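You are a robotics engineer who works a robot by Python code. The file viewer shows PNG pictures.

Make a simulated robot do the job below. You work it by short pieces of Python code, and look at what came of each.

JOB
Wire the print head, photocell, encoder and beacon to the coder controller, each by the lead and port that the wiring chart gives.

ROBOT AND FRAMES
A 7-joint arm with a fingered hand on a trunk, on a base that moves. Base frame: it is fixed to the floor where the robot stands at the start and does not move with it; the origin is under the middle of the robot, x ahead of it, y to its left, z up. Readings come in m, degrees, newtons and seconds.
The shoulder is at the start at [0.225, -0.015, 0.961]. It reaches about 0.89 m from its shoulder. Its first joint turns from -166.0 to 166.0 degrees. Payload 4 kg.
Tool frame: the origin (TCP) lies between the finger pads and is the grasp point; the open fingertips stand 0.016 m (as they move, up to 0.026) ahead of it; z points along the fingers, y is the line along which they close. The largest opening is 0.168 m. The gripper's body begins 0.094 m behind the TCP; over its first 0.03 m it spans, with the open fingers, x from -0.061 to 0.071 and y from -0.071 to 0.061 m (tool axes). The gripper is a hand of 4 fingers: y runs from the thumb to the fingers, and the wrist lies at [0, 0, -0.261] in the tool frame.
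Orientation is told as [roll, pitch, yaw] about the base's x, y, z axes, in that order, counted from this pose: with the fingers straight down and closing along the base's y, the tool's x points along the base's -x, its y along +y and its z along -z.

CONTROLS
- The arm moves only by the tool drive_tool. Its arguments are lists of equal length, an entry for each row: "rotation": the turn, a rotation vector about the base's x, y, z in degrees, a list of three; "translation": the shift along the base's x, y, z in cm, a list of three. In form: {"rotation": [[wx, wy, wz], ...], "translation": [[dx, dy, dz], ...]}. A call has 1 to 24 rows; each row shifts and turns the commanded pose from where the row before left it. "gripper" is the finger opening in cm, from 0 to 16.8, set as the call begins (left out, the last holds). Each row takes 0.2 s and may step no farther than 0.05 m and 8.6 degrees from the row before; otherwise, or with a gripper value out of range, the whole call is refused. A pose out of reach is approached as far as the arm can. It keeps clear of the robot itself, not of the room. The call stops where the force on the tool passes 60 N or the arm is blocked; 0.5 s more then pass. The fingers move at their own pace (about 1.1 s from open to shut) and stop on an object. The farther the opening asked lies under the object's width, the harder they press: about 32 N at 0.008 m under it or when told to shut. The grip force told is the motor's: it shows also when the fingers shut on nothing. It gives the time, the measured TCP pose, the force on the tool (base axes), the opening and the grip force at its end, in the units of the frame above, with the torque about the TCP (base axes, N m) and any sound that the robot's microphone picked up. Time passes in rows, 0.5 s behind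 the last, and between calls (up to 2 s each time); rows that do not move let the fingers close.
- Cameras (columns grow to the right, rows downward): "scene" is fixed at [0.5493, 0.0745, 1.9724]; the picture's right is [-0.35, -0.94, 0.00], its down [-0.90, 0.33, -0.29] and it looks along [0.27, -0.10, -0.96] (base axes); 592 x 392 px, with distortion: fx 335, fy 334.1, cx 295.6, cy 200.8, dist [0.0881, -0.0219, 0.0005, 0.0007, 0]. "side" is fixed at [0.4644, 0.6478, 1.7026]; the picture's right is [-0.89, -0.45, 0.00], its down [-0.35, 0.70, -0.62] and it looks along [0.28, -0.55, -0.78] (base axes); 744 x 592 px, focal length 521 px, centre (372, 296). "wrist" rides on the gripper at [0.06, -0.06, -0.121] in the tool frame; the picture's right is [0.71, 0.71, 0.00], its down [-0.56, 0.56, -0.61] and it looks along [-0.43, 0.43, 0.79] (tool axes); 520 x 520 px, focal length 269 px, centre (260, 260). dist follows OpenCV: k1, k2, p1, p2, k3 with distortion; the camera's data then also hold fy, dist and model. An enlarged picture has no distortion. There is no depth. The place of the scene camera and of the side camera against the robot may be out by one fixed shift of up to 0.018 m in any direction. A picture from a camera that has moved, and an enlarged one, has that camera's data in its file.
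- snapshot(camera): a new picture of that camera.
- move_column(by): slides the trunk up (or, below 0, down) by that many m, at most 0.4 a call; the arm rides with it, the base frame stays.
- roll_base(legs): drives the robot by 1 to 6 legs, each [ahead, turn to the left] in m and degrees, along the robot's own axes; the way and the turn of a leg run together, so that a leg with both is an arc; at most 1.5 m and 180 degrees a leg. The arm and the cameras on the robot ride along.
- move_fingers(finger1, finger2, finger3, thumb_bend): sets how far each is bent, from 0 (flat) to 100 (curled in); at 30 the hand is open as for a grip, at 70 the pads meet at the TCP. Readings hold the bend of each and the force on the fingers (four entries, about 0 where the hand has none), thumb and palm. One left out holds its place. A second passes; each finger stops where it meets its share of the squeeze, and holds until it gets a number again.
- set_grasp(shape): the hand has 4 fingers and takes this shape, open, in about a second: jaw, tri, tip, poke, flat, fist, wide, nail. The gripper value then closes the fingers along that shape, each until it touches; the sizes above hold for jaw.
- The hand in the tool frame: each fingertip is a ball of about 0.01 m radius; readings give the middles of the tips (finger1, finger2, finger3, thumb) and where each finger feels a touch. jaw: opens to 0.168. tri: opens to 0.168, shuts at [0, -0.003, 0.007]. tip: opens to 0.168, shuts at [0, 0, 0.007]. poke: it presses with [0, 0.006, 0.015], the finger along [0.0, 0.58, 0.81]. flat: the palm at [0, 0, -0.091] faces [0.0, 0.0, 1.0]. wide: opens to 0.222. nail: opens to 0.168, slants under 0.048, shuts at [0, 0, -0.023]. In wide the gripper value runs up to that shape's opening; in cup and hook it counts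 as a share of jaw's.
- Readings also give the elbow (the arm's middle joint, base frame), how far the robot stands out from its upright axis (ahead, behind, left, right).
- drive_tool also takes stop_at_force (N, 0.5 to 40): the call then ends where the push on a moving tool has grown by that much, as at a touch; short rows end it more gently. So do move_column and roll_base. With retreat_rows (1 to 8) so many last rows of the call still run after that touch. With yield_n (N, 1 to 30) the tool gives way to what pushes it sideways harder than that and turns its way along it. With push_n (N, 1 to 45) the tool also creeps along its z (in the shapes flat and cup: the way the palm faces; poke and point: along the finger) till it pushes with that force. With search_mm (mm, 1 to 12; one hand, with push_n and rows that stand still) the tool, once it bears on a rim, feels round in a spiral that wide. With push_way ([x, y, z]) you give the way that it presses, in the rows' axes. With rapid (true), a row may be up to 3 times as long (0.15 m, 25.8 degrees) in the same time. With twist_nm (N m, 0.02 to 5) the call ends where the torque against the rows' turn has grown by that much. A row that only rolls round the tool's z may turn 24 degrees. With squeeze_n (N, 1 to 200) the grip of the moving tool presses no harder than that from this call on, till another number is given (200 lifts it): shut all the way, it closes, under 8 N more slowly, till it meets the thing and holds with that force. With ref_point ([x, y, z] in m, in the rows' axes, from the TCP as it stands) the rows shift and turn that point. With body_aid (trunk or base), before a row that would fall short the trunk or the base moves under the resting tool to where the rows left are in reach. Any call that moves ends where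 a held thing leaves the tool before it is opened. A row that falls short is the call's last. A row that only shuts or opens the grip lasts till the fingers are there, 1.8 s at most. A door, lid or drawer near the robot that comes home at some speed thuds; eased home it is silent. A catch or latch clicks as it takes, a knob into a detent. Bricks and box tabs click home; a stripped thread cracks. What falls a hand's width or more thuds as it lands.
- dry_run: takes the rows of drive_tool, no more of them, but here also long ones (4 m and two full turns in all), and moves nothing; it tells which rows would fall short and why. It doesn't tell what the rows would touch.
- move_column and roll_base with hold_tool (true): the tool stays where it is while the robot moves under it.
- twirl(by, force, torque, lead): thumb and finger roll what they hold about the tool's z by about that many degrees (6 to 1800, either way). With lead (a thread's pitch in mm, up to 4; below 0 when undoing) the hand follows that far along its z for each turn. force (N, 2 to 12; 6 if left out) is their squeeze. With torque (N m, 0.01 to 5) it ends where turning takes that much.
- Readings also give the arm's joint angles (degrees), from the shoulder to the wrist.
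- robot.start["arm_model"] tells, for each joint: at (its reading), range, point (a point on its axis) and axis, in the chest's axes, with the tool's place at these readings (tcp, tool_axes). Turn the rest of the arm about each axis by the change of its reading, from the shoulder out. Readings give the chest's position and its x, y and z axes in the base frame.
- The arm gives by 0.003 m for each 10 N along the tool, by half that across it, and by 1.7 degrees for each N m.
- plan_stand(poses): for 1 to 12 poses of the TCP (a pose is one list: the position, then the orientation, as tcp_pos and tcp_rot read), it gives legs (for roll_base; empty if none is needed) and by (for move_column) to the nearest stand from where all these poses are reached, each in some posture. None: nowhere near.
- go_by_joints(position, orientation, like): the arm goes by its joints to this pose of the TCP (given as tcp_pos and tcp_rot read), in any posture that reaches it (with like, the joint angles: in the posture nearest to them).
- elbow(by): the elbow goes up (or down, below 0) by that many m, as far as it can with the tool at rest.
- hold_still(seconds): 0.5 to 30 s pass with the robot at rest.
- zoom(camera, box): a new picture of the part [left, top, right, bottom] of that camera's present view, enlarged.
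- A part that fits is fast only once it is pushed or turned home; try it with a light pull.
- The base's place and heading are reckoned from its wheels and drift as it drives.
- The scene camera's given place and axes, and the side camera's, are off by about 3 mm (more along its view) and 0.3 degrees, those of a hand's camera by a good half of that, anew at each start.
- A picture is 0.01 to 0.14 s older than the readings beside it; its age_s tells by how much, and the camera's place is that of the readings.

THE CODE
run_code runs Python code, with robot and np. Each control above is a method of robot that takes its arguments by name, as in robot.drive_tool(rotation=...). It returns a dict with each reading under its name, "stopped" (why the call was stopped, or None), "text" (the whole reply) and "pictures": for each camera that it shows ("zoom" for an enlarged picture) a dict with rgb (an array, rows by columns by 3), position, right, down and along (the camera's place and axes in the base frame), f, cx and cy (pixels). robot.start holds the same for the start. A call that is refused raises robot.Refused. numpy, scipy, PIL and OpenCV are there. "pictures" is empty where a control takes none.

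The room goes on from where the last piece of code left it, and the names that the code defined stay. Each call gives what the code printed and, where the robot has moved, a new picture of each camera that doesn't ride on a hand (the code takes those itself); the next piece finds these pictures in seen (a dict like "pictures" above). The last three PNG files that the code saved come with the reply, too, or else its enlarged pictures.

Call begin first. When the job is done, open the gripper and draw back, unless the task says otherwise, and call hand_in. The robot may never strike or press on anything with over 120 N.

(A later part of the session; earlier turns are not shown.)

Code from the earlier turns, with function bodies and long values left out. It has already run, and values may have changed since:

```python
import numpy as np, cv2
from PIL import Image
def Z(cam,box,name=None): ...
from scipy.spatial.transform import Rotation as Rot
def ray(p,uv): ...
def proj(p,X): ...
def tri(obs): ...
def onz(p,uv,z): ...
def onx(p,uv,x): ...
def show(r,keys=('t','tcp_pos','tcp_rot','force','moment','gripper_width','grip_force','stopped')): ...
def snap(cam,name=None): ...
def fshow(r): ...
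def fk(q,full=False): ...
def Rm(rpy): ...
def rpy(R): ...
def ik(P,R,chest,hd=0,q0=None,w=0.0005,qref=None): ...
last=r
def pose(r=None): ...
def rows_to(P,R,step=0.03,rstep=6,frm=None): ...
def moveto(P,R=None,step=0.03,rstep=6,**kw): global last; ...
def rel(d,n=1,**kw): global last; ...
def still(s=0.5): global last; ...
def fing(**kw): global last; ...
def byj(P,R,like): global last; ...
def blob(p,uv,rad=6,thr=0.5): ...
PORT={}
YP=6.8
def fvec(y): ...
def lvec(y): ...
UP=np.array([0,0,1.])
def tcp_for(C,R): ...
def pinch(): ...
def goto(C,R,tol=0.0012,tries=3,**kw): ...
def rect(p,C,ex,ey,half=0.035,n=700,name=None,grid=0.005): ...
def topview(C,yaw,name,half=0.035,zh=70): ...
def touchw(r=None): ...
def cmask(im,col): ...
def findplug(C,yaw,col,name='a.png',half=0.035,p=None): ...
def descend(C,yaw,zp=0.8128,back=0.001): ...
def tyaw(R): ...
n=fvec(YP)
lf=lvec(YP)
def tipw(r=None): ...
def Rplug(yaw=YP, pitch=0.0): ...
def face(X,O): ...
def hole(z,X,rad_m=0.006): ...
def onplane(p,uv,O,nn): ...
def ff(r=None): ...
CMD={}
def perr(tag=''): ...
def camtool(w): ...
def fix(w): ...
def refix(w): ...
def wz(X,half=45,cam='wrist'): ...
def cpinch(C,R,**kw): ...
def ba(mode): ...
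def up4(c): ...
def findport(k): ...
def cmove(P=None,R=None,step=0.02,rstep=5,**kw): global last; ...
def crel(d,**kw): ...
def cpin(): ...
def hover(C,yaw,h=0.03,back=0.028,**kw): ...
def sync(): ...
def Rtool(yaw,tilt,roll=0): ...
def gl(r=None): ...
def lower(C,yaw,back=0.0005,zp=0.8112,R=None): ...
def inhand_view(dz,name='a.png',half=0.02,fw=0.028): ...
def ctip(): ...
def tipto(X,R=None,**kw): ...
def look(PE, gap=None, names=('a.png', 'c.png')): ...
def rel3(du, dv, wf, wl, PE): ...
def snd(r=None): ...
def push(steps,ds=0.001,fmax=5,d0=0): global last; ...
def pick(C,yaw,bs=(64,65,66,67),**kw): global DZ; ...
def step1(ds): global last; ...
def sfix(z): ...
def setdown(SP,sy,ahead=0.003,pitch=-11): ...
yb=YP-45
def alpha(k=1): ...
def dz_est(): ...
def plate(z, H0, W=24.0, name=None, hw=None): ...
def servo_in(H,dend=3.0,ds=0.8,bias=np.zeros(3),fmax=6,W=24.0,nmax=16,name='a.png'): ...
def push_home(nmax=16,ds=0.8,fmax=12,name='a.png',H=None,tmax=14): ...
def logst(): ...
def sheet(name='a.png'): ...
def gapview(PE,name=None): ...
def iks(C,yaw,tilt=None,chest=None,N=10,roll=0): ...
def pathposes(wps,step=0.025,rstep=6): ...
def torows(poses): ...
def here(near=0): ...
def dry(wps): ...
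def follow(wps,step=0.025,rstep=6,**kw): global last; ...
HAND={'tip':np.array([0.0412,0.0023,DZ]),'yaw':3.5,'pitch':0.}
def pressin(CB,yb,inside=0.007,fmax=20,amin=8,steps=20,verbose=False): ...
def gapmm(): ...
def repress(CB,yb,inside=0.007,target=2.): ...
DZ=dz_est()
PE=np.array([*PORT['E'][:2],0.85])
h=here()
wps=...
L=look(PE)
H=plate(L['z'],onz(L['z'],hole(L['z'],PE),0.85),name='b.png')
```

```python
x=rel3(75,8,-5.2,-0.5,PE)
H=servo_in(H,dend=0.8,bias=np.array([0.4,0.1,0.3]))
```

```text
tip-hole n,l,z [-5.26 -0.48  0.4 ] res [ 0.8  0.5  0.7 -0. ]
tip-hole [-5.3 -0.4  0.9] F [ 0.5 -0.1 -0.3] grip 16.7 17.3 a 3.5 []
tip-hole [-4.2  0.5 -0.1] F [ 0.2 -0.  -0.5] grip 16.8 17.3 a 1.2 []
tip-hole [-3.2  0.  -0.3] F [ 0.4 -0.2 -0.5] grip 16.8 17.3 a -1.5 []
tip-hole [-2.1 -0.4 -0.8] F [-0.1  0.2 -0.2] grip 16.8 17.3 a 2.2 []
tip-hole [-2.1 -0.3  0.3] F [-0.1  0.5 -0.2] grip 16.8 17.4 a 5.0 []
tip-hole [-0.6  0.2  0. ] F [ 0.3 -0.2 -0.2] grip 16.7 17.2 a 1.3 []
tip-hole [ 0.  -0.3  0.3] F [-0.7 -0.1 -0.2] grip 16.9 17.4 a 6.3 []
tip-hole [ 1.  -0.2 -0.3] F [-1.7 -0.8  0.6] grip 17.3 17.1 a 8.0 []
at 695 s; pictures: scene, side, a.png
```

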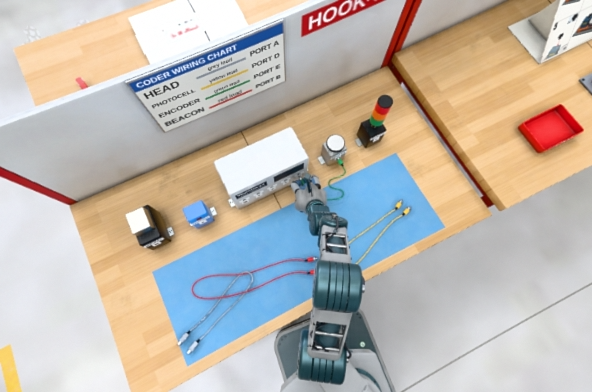

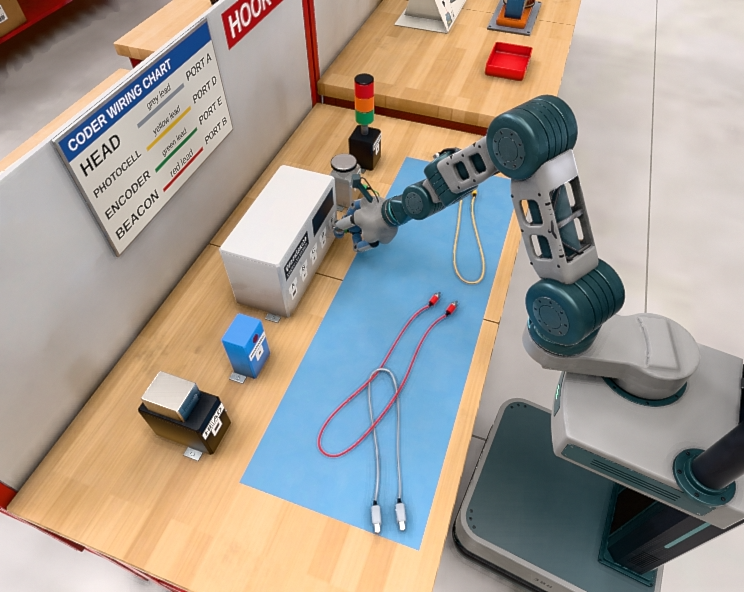

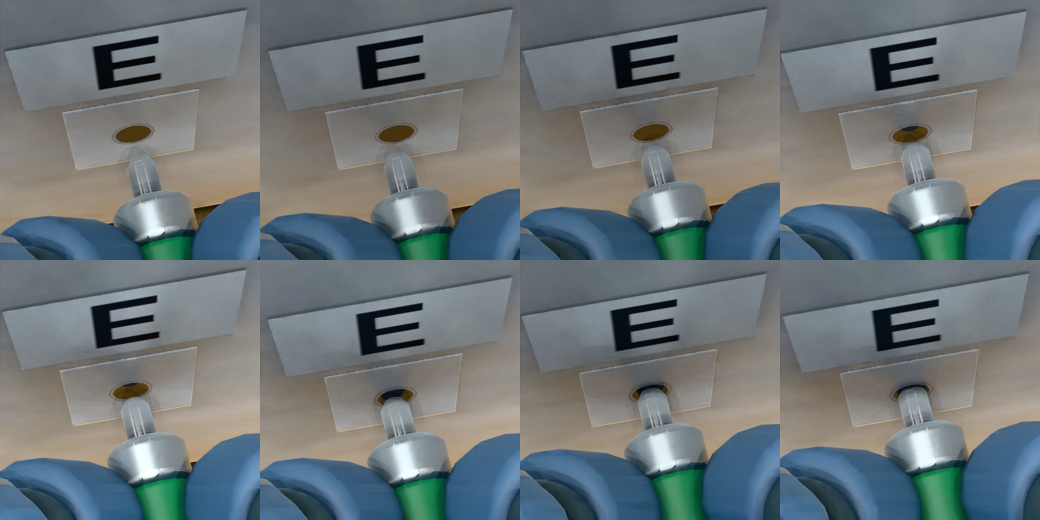

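```python
P0=CMD['P'].copy()
push_home(nmax=12,fmax=13,tmax=9)
```

```text
cmd [ 0.8 -0.2  0. ] meas [-0.7 -0.6  0.4] F [-1.4 -2.   0.7] grip 17.5 16.0 a 10.3 []
cmd [ 1.6 -0.8  0. ] meas [ 2.6  1.1 -0.7] F [-1.4  0.9 -0. ] grip 12.3 14.8 a 2.4 []
cmd [ 2.4 -0.6  0. ] meas [ 1.6 -2.2 -1.1] F [-0.1 -2.   0.4] grip 14.6 11.7 a 3.3 []
cmd [ 3.2 -1.2  0. ] meas [ 3.4 -1.8  0.9] F [-1.2 -1.9 -0.3] grip 15.3 12.8 a 2.5 []
cmd [ 4.  -1.7  0. ] meas [ 3.4 -1.9  0.8] F [-3.3 -1.5  0. ] grip 15.6 14.2 a 8.9 []
cmd [ 4.8 -2.2  0. ] meas [ 2.4 -2.4  0.5] F [-4.5 -1.3  0.2] grip 15.9 15.2 a 2.9 []
cmd [ 5.6 -2.6  0. ] meas [ 2.4 -2.7  0.4] F [-4.3 -0.3  0.1] grip 15.8 15.9 a 12.2 []
cmd [ 6.4 -2.6  0. ] meas [ 5.  -1.6  0.6] F [-5.   1.3 -0.3] grip 8.7 9.7 a 13.6 []
cmd [ 7.2 -2.2  0. ] meas [ 7.4 -5.6  2.4] F [-0.9  2.1  1.8] grip 2.8 0.6 a 37.2 []
at 705 s; pictures: scene, side, a.png
```

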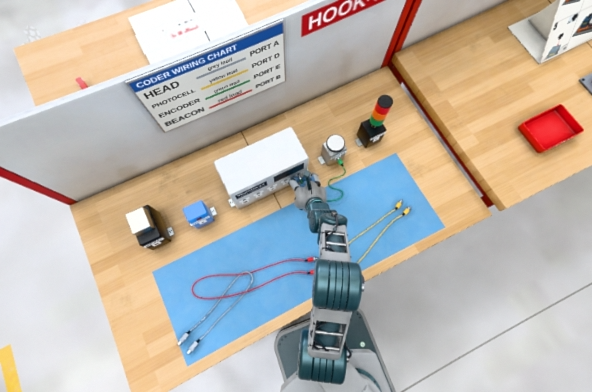

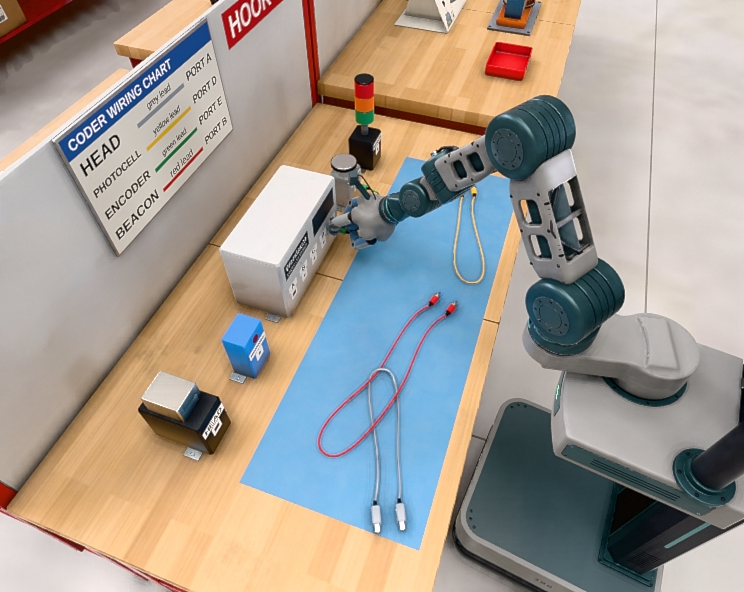

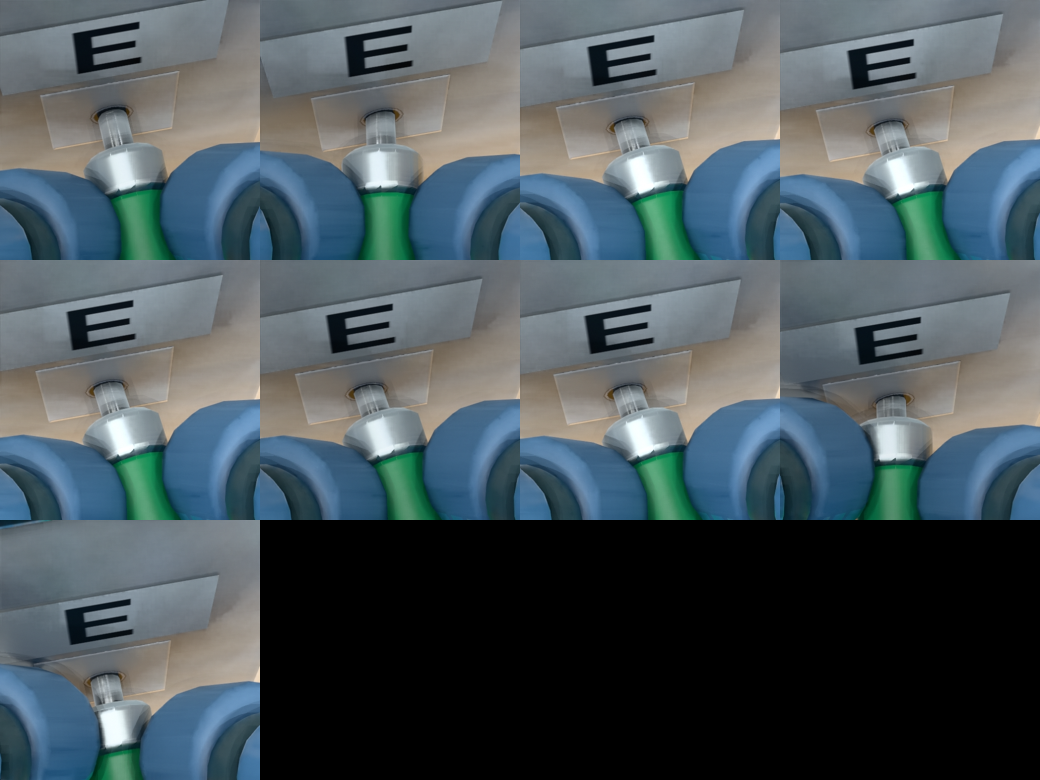

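```python
still(0.5);gl();perr()
Z('wrist',[195,130,325,260],'a.png');snap('wrist','b.png')
zs=wz(PE,49,'side');Image.fromarray(zs['rgb']).save('c.png')
```

```text
bend [68.0, 68.0] f1 [13.8  6.2] th [-19.9  10.5] F [5.7, 0.0, 0.0, 0.1, 7.5, 0.0] zw 0.8535 0.8535 | t0 [ 0.1  4.9 -4. ] | t3 [ 1.  -5.2 -2.3] W [ 0.2 -0.6  5. ]
 err [0.4 0.3 3.1] rot [-0.1 -0.3  0.1]
at 706 s; pictures: scene, side, a.png, b.png, c.png
```

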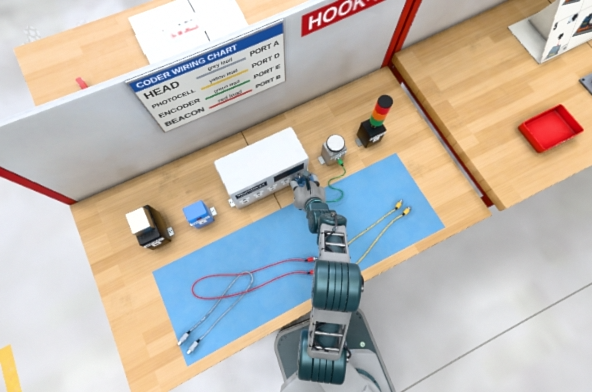

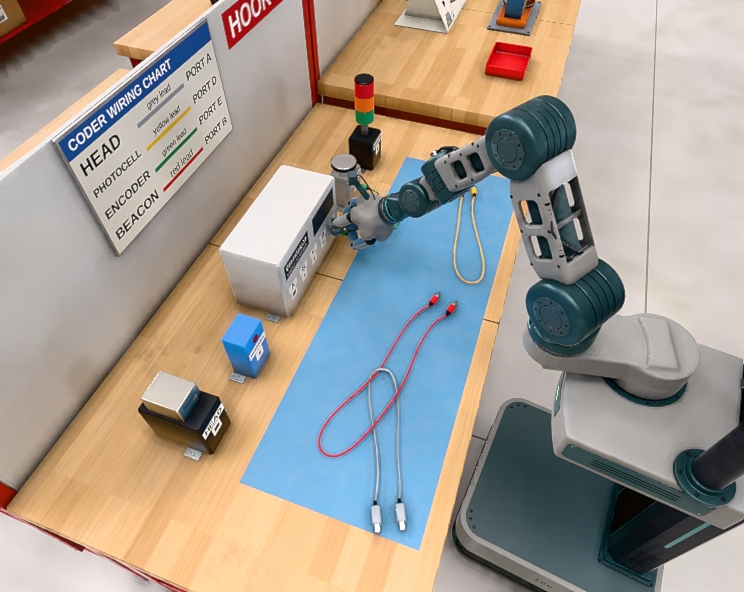

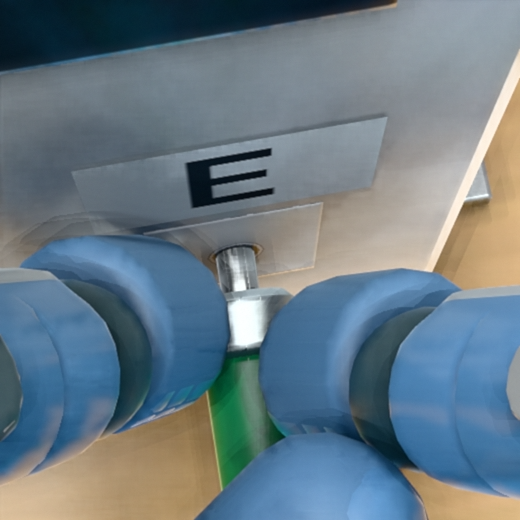

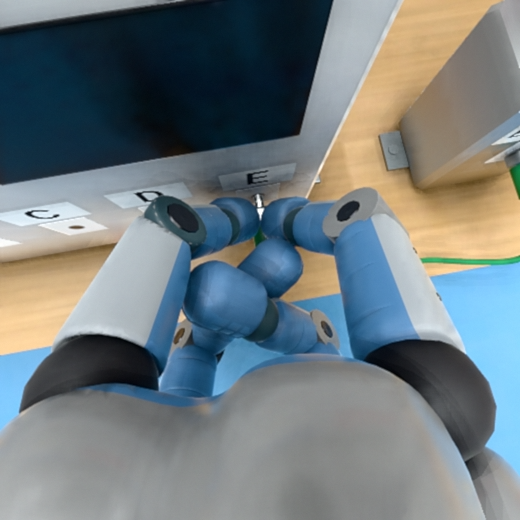

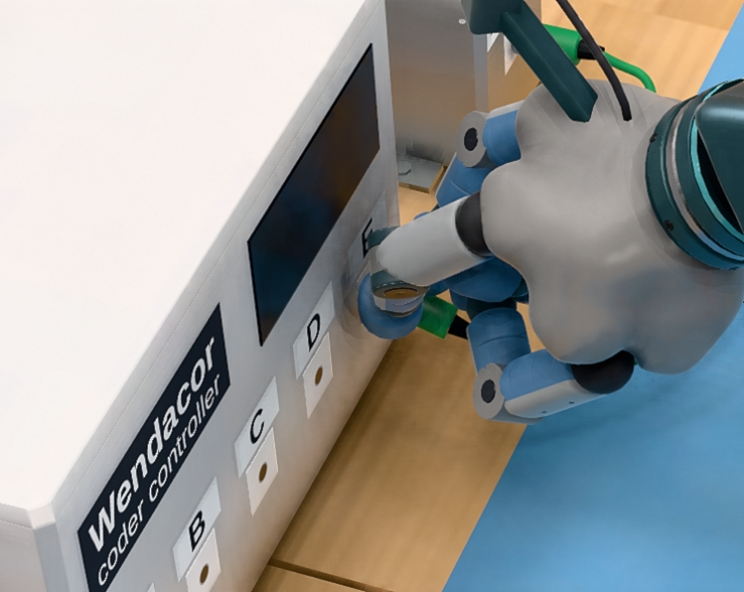

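```python
w=Z('wrist',[195,130,325,260]);
Pm,Rm_=pose();w=dict(w);w['P']=Pm;w['R']=CMD['R'].copy();w=refix(w)
print('hole',face(onz(w,(237,254),0.8497),H))
for uv,z in [((241,322),0.847),((238,360),0.846),((252,440),0.844)]: print(uv,face(onz(w,uv,z),H))
rect(w,np.array([*(H-0.015*n)[:2],0.846]),-lf,n,half=0.025,name='a.png')
print(face(cpin(),H),face(pinch(),H))
zz=sfix(zs)
for uv in [(447,322),(462,329),(425,310)]:
    print(uv,[face(onplane(zz,uv,H+d*lf,lf),H) for d in (0,-0.002)])
```

```text
hole [-0.2 -0.9 -0.8]
(241, 322) [-9.3  0.3 -3.5]
(238, 360) [-14.4   1.7  -4.5]
(252, 440) [-25.9   1.7  -6.5]
[-16.6  -1.5   2.3] [-16.3  -1.2   5.5]
(447, 322) [array([-30.8,  -0. ,  -9.3]), array([-29.9,  -2. , -11.4])]
(462, 329) [array([-36.9,  -0. , -10.9]), array([-36. ,  -2. , -13.1])]
(425, 310) [array([-21.8,  -0. ,  -5.8]), array([-20.9,  -2. ,  -8. ])]
at 706 s; pictures: a.png
```

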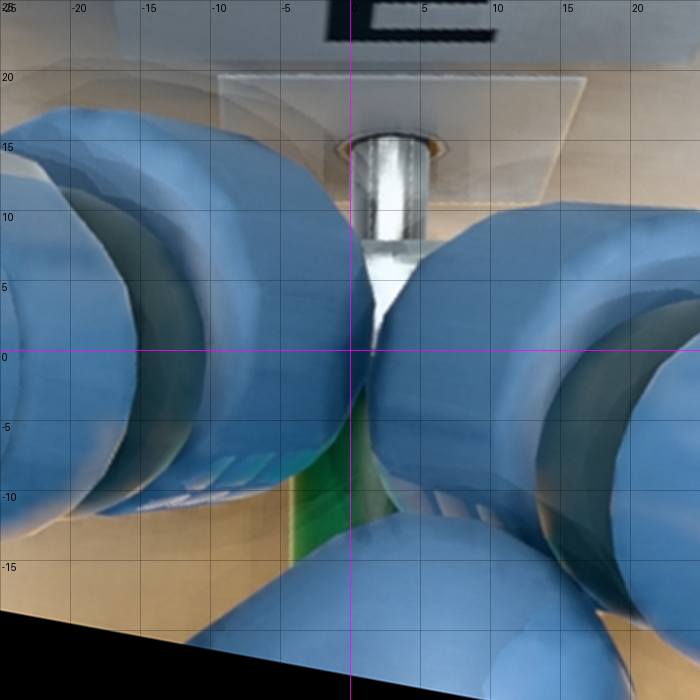

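```python
frames=[]
fing(finger1=62,thumb_bend=62);gl();frames.append(cv2.resize(Z('wrist',[195,130,325,260])['rgb'],(260,260)))
G=H-0.022*n;G[2]=0.8515
cpinch(G,Rtool(YP,45),step=0.004,rstep=4);perr()
z=wz(H-0.012*n,60);frames.append(cv2.resize(z['rgb'],(260,260)))
rect(z,np.array([*(H-0.022*n)[:2],0.8445]),-lf,n,half=0.025,name='b.png')
zs=wz(PE,49,'side');Image.fromarray(zs['rgb']).save('c.png')
sheet()
```

```text
bend [62.0, 62.0] f1 [25.9  7.3] th [-25.8   6.8] F [0.0, 0.0, 0.0, 0.0, 0.1, 0.0] zw 0.8568 0.8568 W [ 0.9 -0.2  0.5]
 err [ 0.3  1.  -0.7] rot [ 0.2 -0.1  0.3]
at 708 s; pictures: scene, side, b.png, c.png, a.png
```

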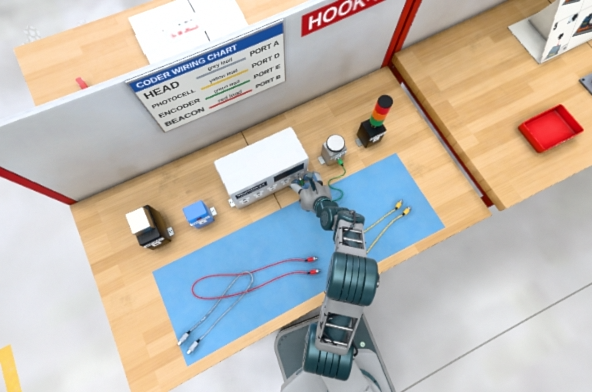

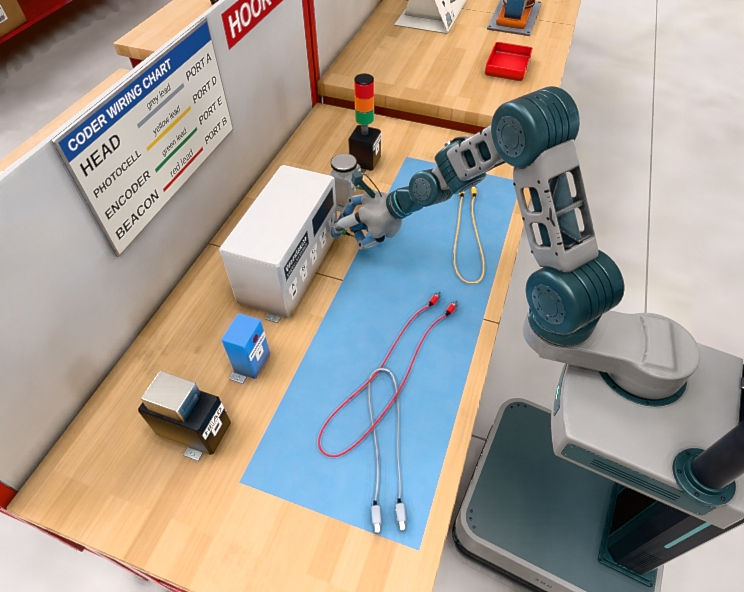

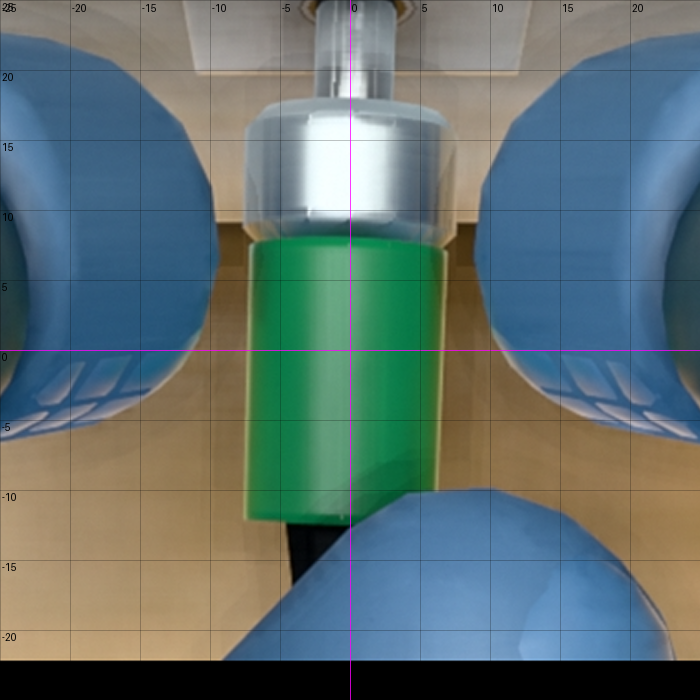

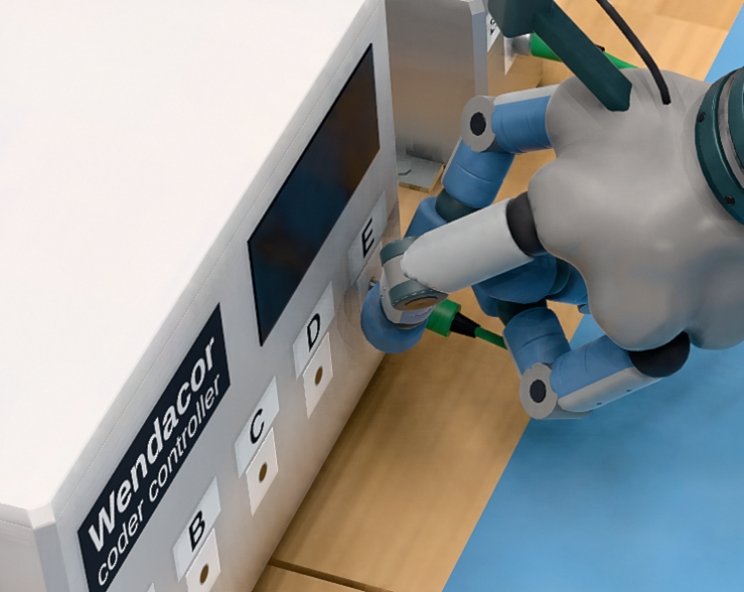

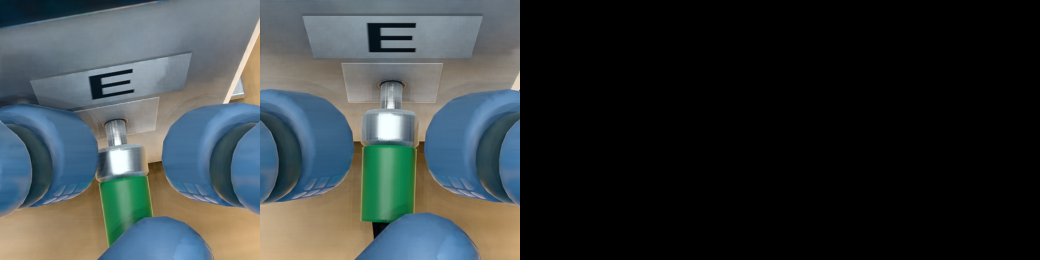

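```python
G=H-0.0225*n+0.0002*lf;G[2]=0.8437
cpinch(G,Rtool(YP,45),step=0.002);perr();gl()
frames=[]
for b in (64,65,66):
    fing(finger1=b,thumb_bend=b);gl();frames.append(cv2.resize(Z('wrist',[217,150,303,236])['rgb'],(260,260)))
print(alpha(2));perr();sheet()
zs=wz(PE,49,'side');Image.fromarray(zs['rgb']).save('c.png')
```

```text
err [-0.1 -1.6 -0.1] rot [ 0.2 -0.1  0.3]
bend [62.0, 62.0] f1 [25.9  7.3] th [-25.8   6.8] F [0.0, 0.0, 0.1, 0.0, 0.0, 0.1] zw 0.8464 0.8464 W [-0.1  0.  -1.4]
bend [64.0, 65.0] f1 [23.3  7.2] th [-21.3   6.4] F [0.4, 0.0, 0.1, 0.0, 0.7, 0.1] zw 0.8453 0.8448 | t0 [-0.2  9.4 -1.1] | t3 [ 0.1 -9.5 -0.4] W [-0.2  0.3 -0. ]
bend [65.0, 65.0] f1 [19.9  6.9] th [-20.4   6.2] F [7.4, 0.0, 0.1, 0.0, 7.3, 0.0] zw 0.8440 0.8444 | t0 [ 0.   7.8 -0.9] | t3 [ 0.7 -8.1 -0.7] W [ 0.7 -1.2  0.9]
bend [64.0, 67.0] f1 [19.8  7.7] th [-17.9   6.6] F [12.5, 0.0, 0.0, 0.0, 11.1, 0.0] zw 0.8444 0.8441 | t0 [-1.   6.  -0.5] | t3 [ 1.3 -7.3 -2. ] W [ 0.4 -1.1 -0.2]
9.7
 err [-0.5  0.6 -0.3] rot [ 0.3 -0.1  0.1]
at 713 s; pictures: scene, side, a.png, c.png
```

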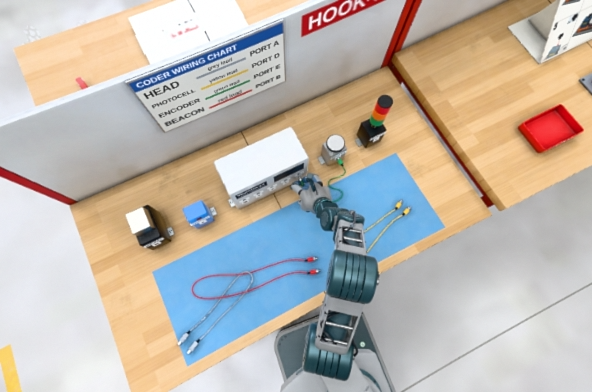

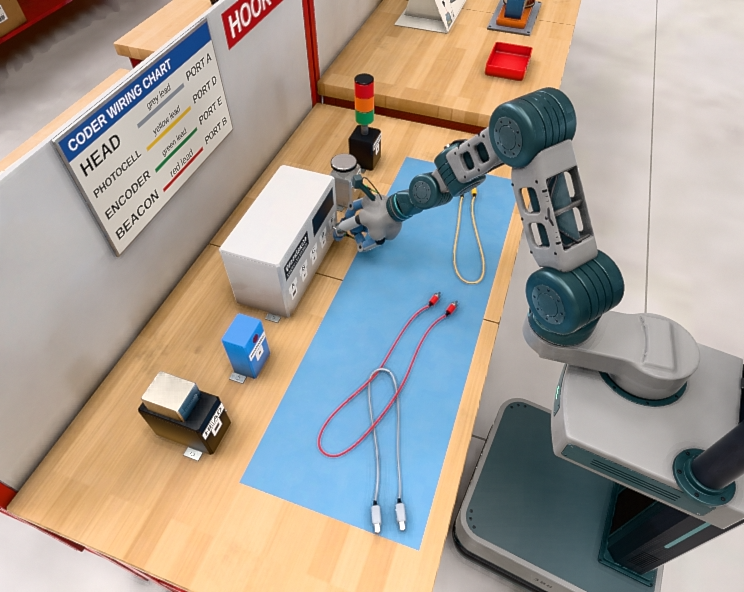

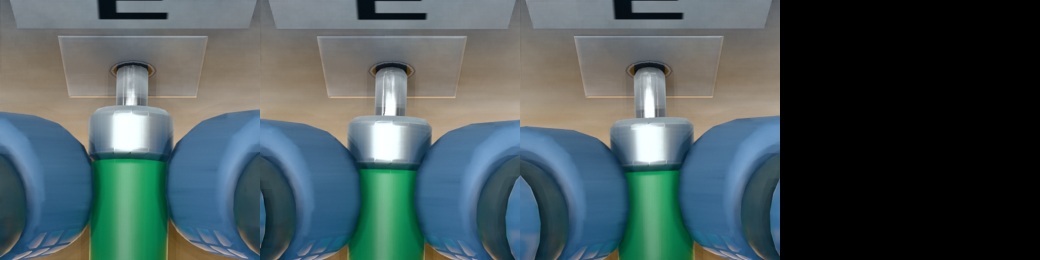

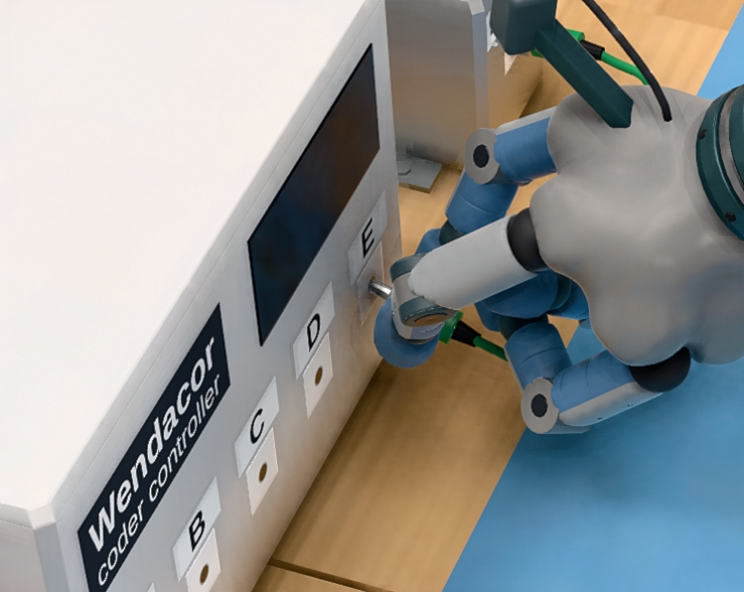

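```python
P0=CMD['P'].copy();frames=[]
for i in range(2):
    step1(0.001*n+0.0004*UP);F=logst()
for i in range(6):
    step1(0.0003*n+0.001*UP);F=logst()
    if abs(F[2])>3.5 or -F[0]>5: break
gl();sheet()
zs=wz(PE,49,'side');Image.fromarray(zs['rgb']).crop((300,220,540,400)).resize((960,720),Image.BICUBIC).save('c.png')
```

```text
cmd [1.  0.  0.4] meas [ 2.3 -0.6  0.9] F [-2.1 -0.3  0. ] grip 11.8 10.3 a 21.2 []
cmd [2.  0.  0.8] meas [2.2 0.6 0.3] F [-2.4 -0.8  0.2] grip 9.1 8.7 a 12.0 []
cmd [2.3 0.  1.8] meas [ 1.9 -1.3  2.6] F [-4.  -0.3 -0.3] grip 12.0 10.2 a 16.8 []
cmd [2.6 0.  2.8] meas [ 2.6 -1.5  2.2] F [-2.5 -2.4 -1.6] grip 12.5 9.8 a 13.8 []
cmd [2.9 0.  3.8] meas [ 2.9 -1.8  2.6] F [-3.9 -2.1 -1.5] grip 12.8 10.5 a 10.2 []
cmd [3.2 0.  4.8] meas [ 3.2 -0.9  3.7] F [-4.1 -2.  -2.1] grip 12.6 10.8 a 7.0 []
cmd [3.5 0.  5.8] meas [ 3.9 -2.7  4.7] F [-5.  -2.3 -3. ] grip 13.2 10.9 a 5.5 []
cmd [3.8 0.  6.8] meas [ 3.7 -1.7  5.6] F [-4.5 -2.  -2.4] grip 12.5 10.7 a 13.3 []
bend [64.0, 66.0] f1 [20.6  8.3] th [-17.2   5.8] F [12.5, 0.0, 0.1, 0.0, 10.7, 0.1] zw 0.8486 0.8489 | t0 [-0.8  6.7 -1.3] | t3 [ 0.6 -6.5 -1.8] W [-5.1 -1.8 -3.3]
at 721 s; pictures: scene, side, a.png, c.png
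```

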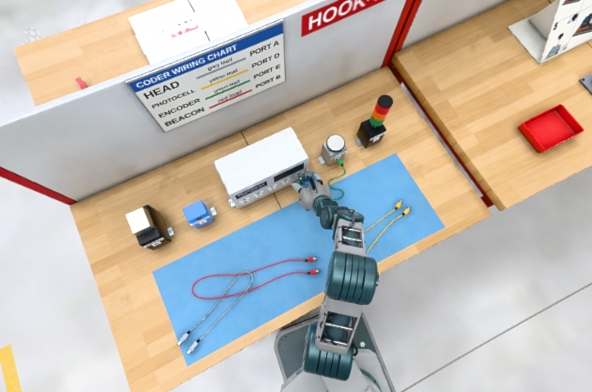

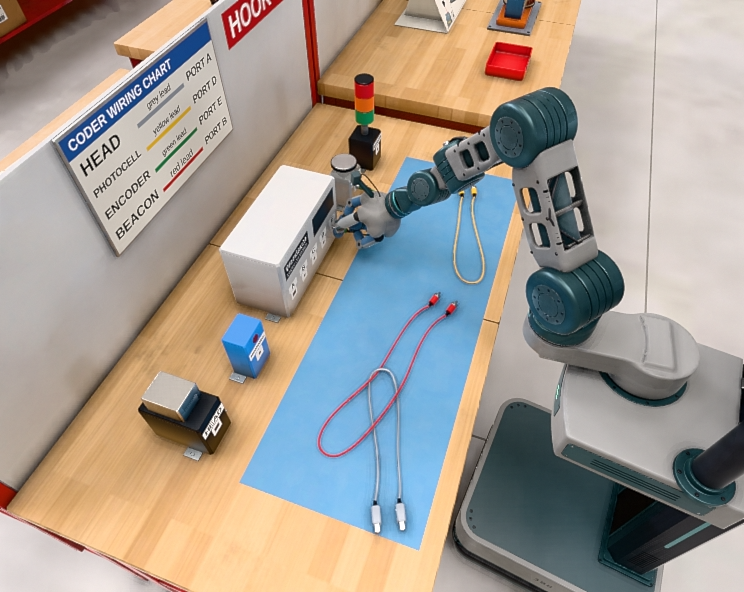

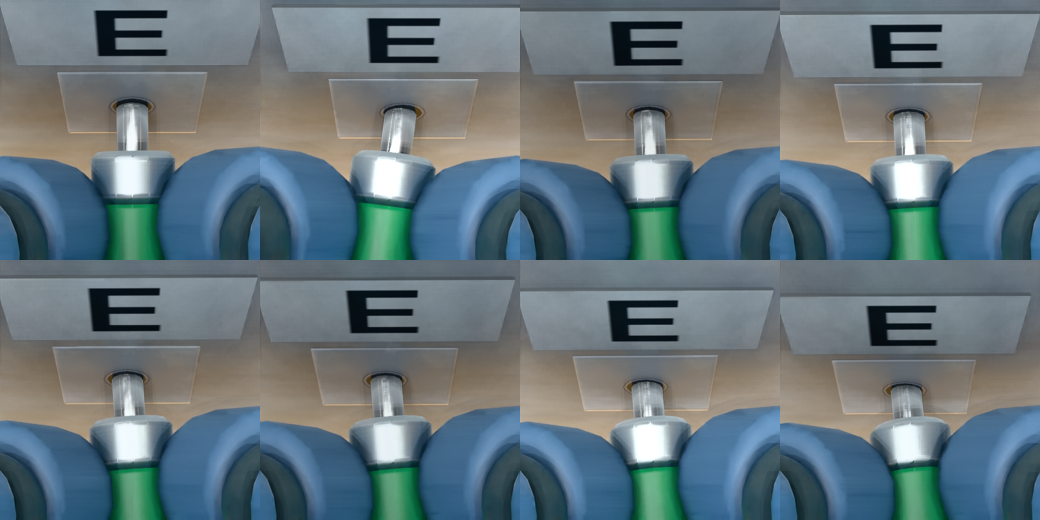

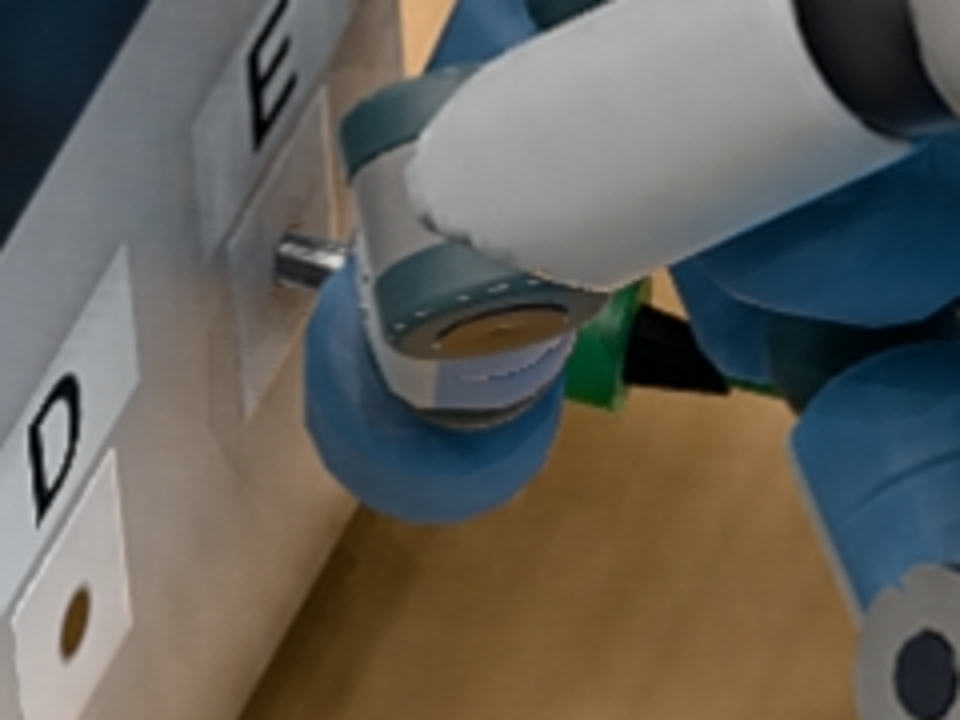

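```python
def tail(H):
    # lateral offset (mm, left +) of the coloured body between the pads from the socket axis, seen by the wrist camera
    z=fix(Z('wrist',[217,140,303,226]))
    im=rect(z,H,-lf,UP,half=0.0175).astype(float)
    prof=im[150:230].mean(0);p=cv2.GaussianBlur(prof[None],(0,0),2.5)[0];g=np.linalg.norm(np.gradient(p,axis=0),axis=1)
    l=np.argmax(g[40:190])+40;r=np.argmax(g[510:660])+510;cx=-((l+r)/2-350)/20
    t=np.array(last['fingertips']);m=CMD['P']+CMD['R']@((t[0]+t[3])/2)
    frames.append(cv2.resize(z['rgb'],(260,260)))
    return round(face(m,H)[1]-cx,1),round((r-l)/20,1)
def logt():
    F=ff();f=last['finger forces'];t=tail(H);print('cmd',face(CMD['P'],P0),'F',F,'grip',f[0],f[4],'a',alpha(),'tail',t,snd());return F,t[0]
frames=[];F,t=logt()
step1(0.001*lf);F,t=logt()
for i in range(4):
    step1(0.0007*n);F,t=logt()
    if min(last['finger forces'][0],last['finger forces'][4])<7 or abs(t)>2.2: break
sheet()
```

```text
cmd [3.8 0.  6.8] F [-4.5 -2.  -2.4] grip 12.5 10.7 a 13.3 tail (np.float64(-2.3), np.float64(23.7)) []
cmd [3.8 1.  6.8] F [-3.6 -2.7 -2.2] grip 12.4 10.2 a 5.2 tail (np.float64(-2.0), np.float64(23.6)) []
cmd [4.5 1.  6.8] F [-4.3 -2.  -1.8] grip 12.3 10.4 a 12.0 tail (np.float64(-2.3), np.float64(23.5)) []
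at 723 s; pictures: scene, side, a.png
```

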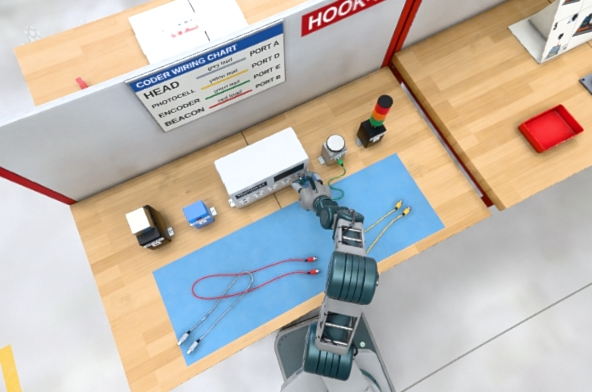

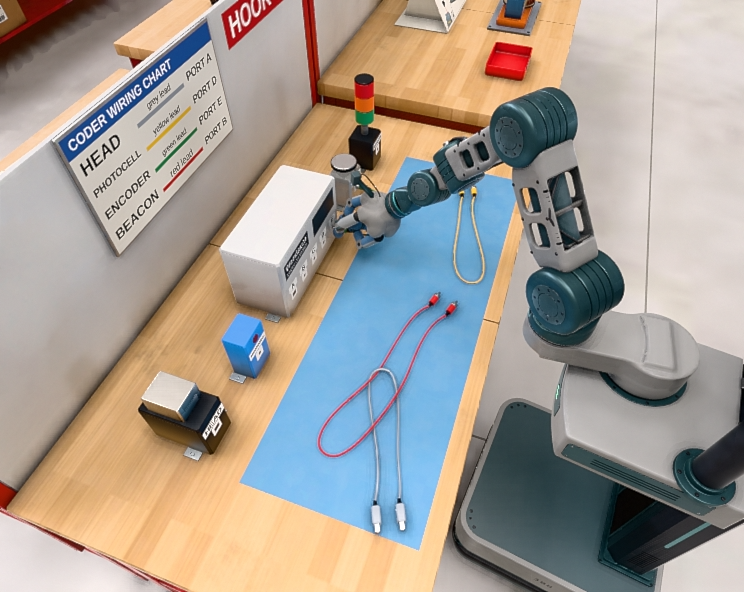

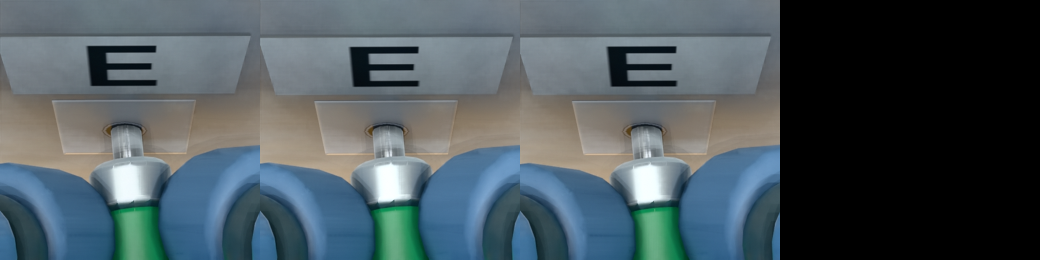

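```python
def swing(dyaw=0,dpitch=0,about=None,shift=(0,0,0)):
    global last
    c=H+0.002*n if about is None else about
    w=dyaw*UP-dpitch*lf;Rr=Rot.from_rotvec(np.radians(w)).as_matrix()
    P=c+Rr@(CMD['P']-c)+np.array(shift);k=max(1,int(np.ceil(np.linalg.norm(w)/1.5)))
    last=robot.drive_tool(rotation=[list(w/k)]*k+[[0,0,0]]*3,translation=[list(100*(P-CMD['P'])/k)]*k+[[0,0,0]]*3)
    CMD['P']=P;CMD['R']=Rr@CMD['R']
    if last['stopped']: print(last['stopped']);CMD['P'],CMD['R']=pose()
frames=[]
swing(-2.5,-2,shift=-0.0010*lf-0.0006*UP-0.0005*n);F,t=logt()
swing(-2.5,-2,shift=-0.0008*lf-0.0006*UP);F,t=logt()
gl();sheet()
def sideview(PE,name='c.png'):
    zs=wz(PE,49,'side');a=proj(sfix(zs),PE);x0,y0=int(a[0])-70,int(a[1])-70
    Image.fromarray(zs['rgb']).crop((x0,y0,x0+240,y0+180)).resize((960,720),Image.BICUBIC).save(name);return zs
zs=sideview(PE)
```

```text
cmd [3.9 1.5 7.4] F [-2.6 -2.2 -1.3] grip 11.5 9.3 a 4.2 tail (np.float64(-1.2), np.float64(23.5)) []
cmd [3.9 2.3 8.1] F [-3.2 -1.8 -0.9] grip 11.6 10.2 a 5.8 tail (np.float64(-1.5), np.float64(23.7)) []
bend [64.0, 66.0] f1 [20.6  8.3] th [-15.5   5.1] F [11.6, 0.0, 0.0, 0.0, 10.2, 0.0] zw 0.8500 0.8498 | t0 [-0.7  5.4 -0.4] | t3 [ 1.7 -7.2 -0.9] W [-3.9 -3.  -1.1]
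at 725 s; pictures: scene, side, a.png, c.png
```

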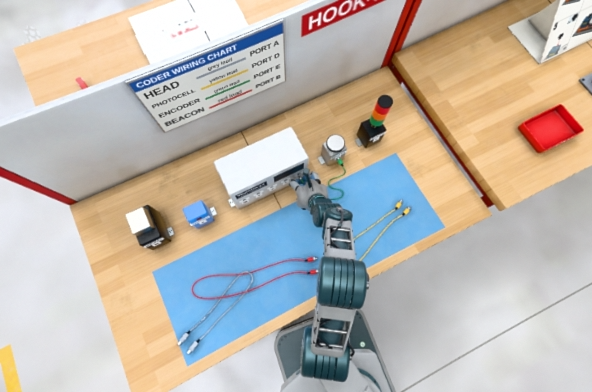

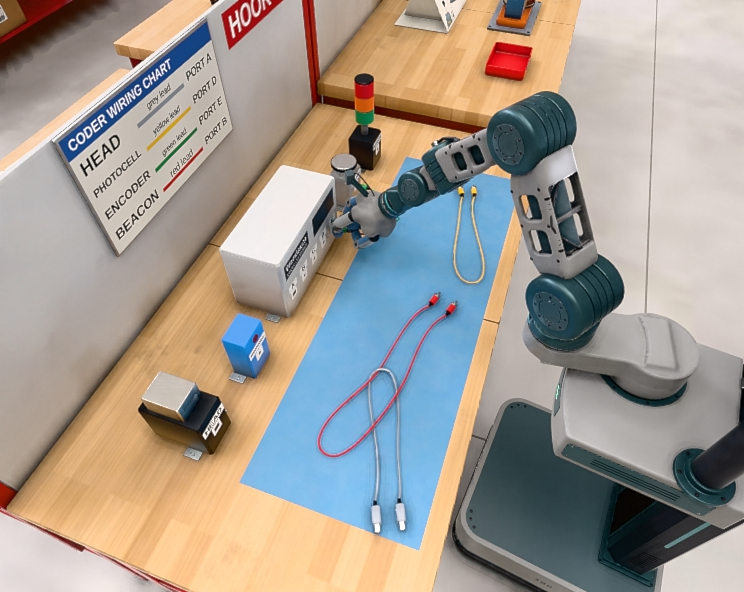

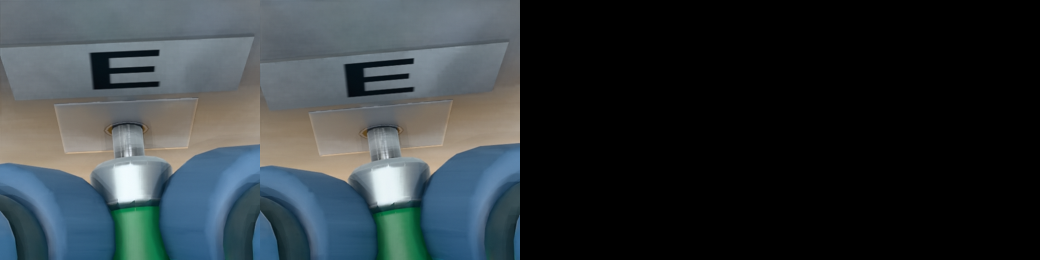

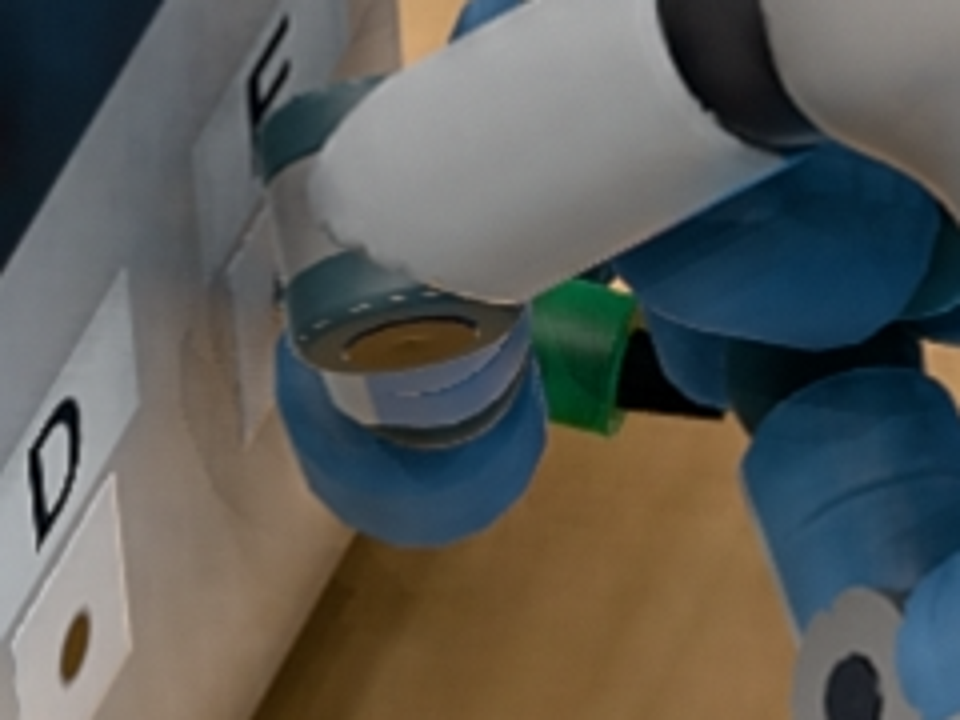

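```python
frames=[]
step1(-0.0007*lf);F,t=logt()
for i in range(8):
    step1(0.0007*n);F,t=logt()
    f=last['finger forces']
    if min(f[0],f[4])<7 or abs(t)>2.8 or -F[0]>13 or snd() or abs(F[1])>4 or abs(F[2])>3: break
sheet();zs=sideview(PE)
```

```text
cmd [3.9 1.6 8.1] F [-4.  -1.4 -1. ] grip 11.5 10.1 a 12.9 tail (np.float64(-1.6), np.float64(23.8)) []
cmd [4.6 1.6 8.1] F [-5.5 -1.5 -0.5] grip 12.1 11.5 a 7.6 tail (np.float64(-2.5), np.float64(23.8)) []
cmd [5.3 1.6 8.1] F [-5.8 -1.3 -0.9] grip 12.2 11.4 a 6.4 tail (np.float64(-2.5), np.float64(23.4)) []
cmd [6.  1.6 8.1] F [-7.  -1.9 -0.8] grip 12.7 11.8 a 6.4 tail (np.float64(-2.7), np.float64(23.2)) []
cmd [6.7 1.6 8.1] F [-6.6 -1.4 -0.7] grip 12.8 11.8 a 8.3 tail (np.float64(-2.7), np.float64(22.8)) []
cmd [7.4 1.6 8.1] F [-5.3 -2.   0.5] grip 11.0 7.6 a 13.0 tail (np.float64(2.6), np.float64(24.2)) []
cmd [8.1 1.6 8.1] F [-2.6  0.7  2.4] grip 9.7 7.8 a 19.3 tail (np.float64(-4.0), np.float64(23.8)) []
at 732 s; pictures: scene, side, a.png, c.png
```

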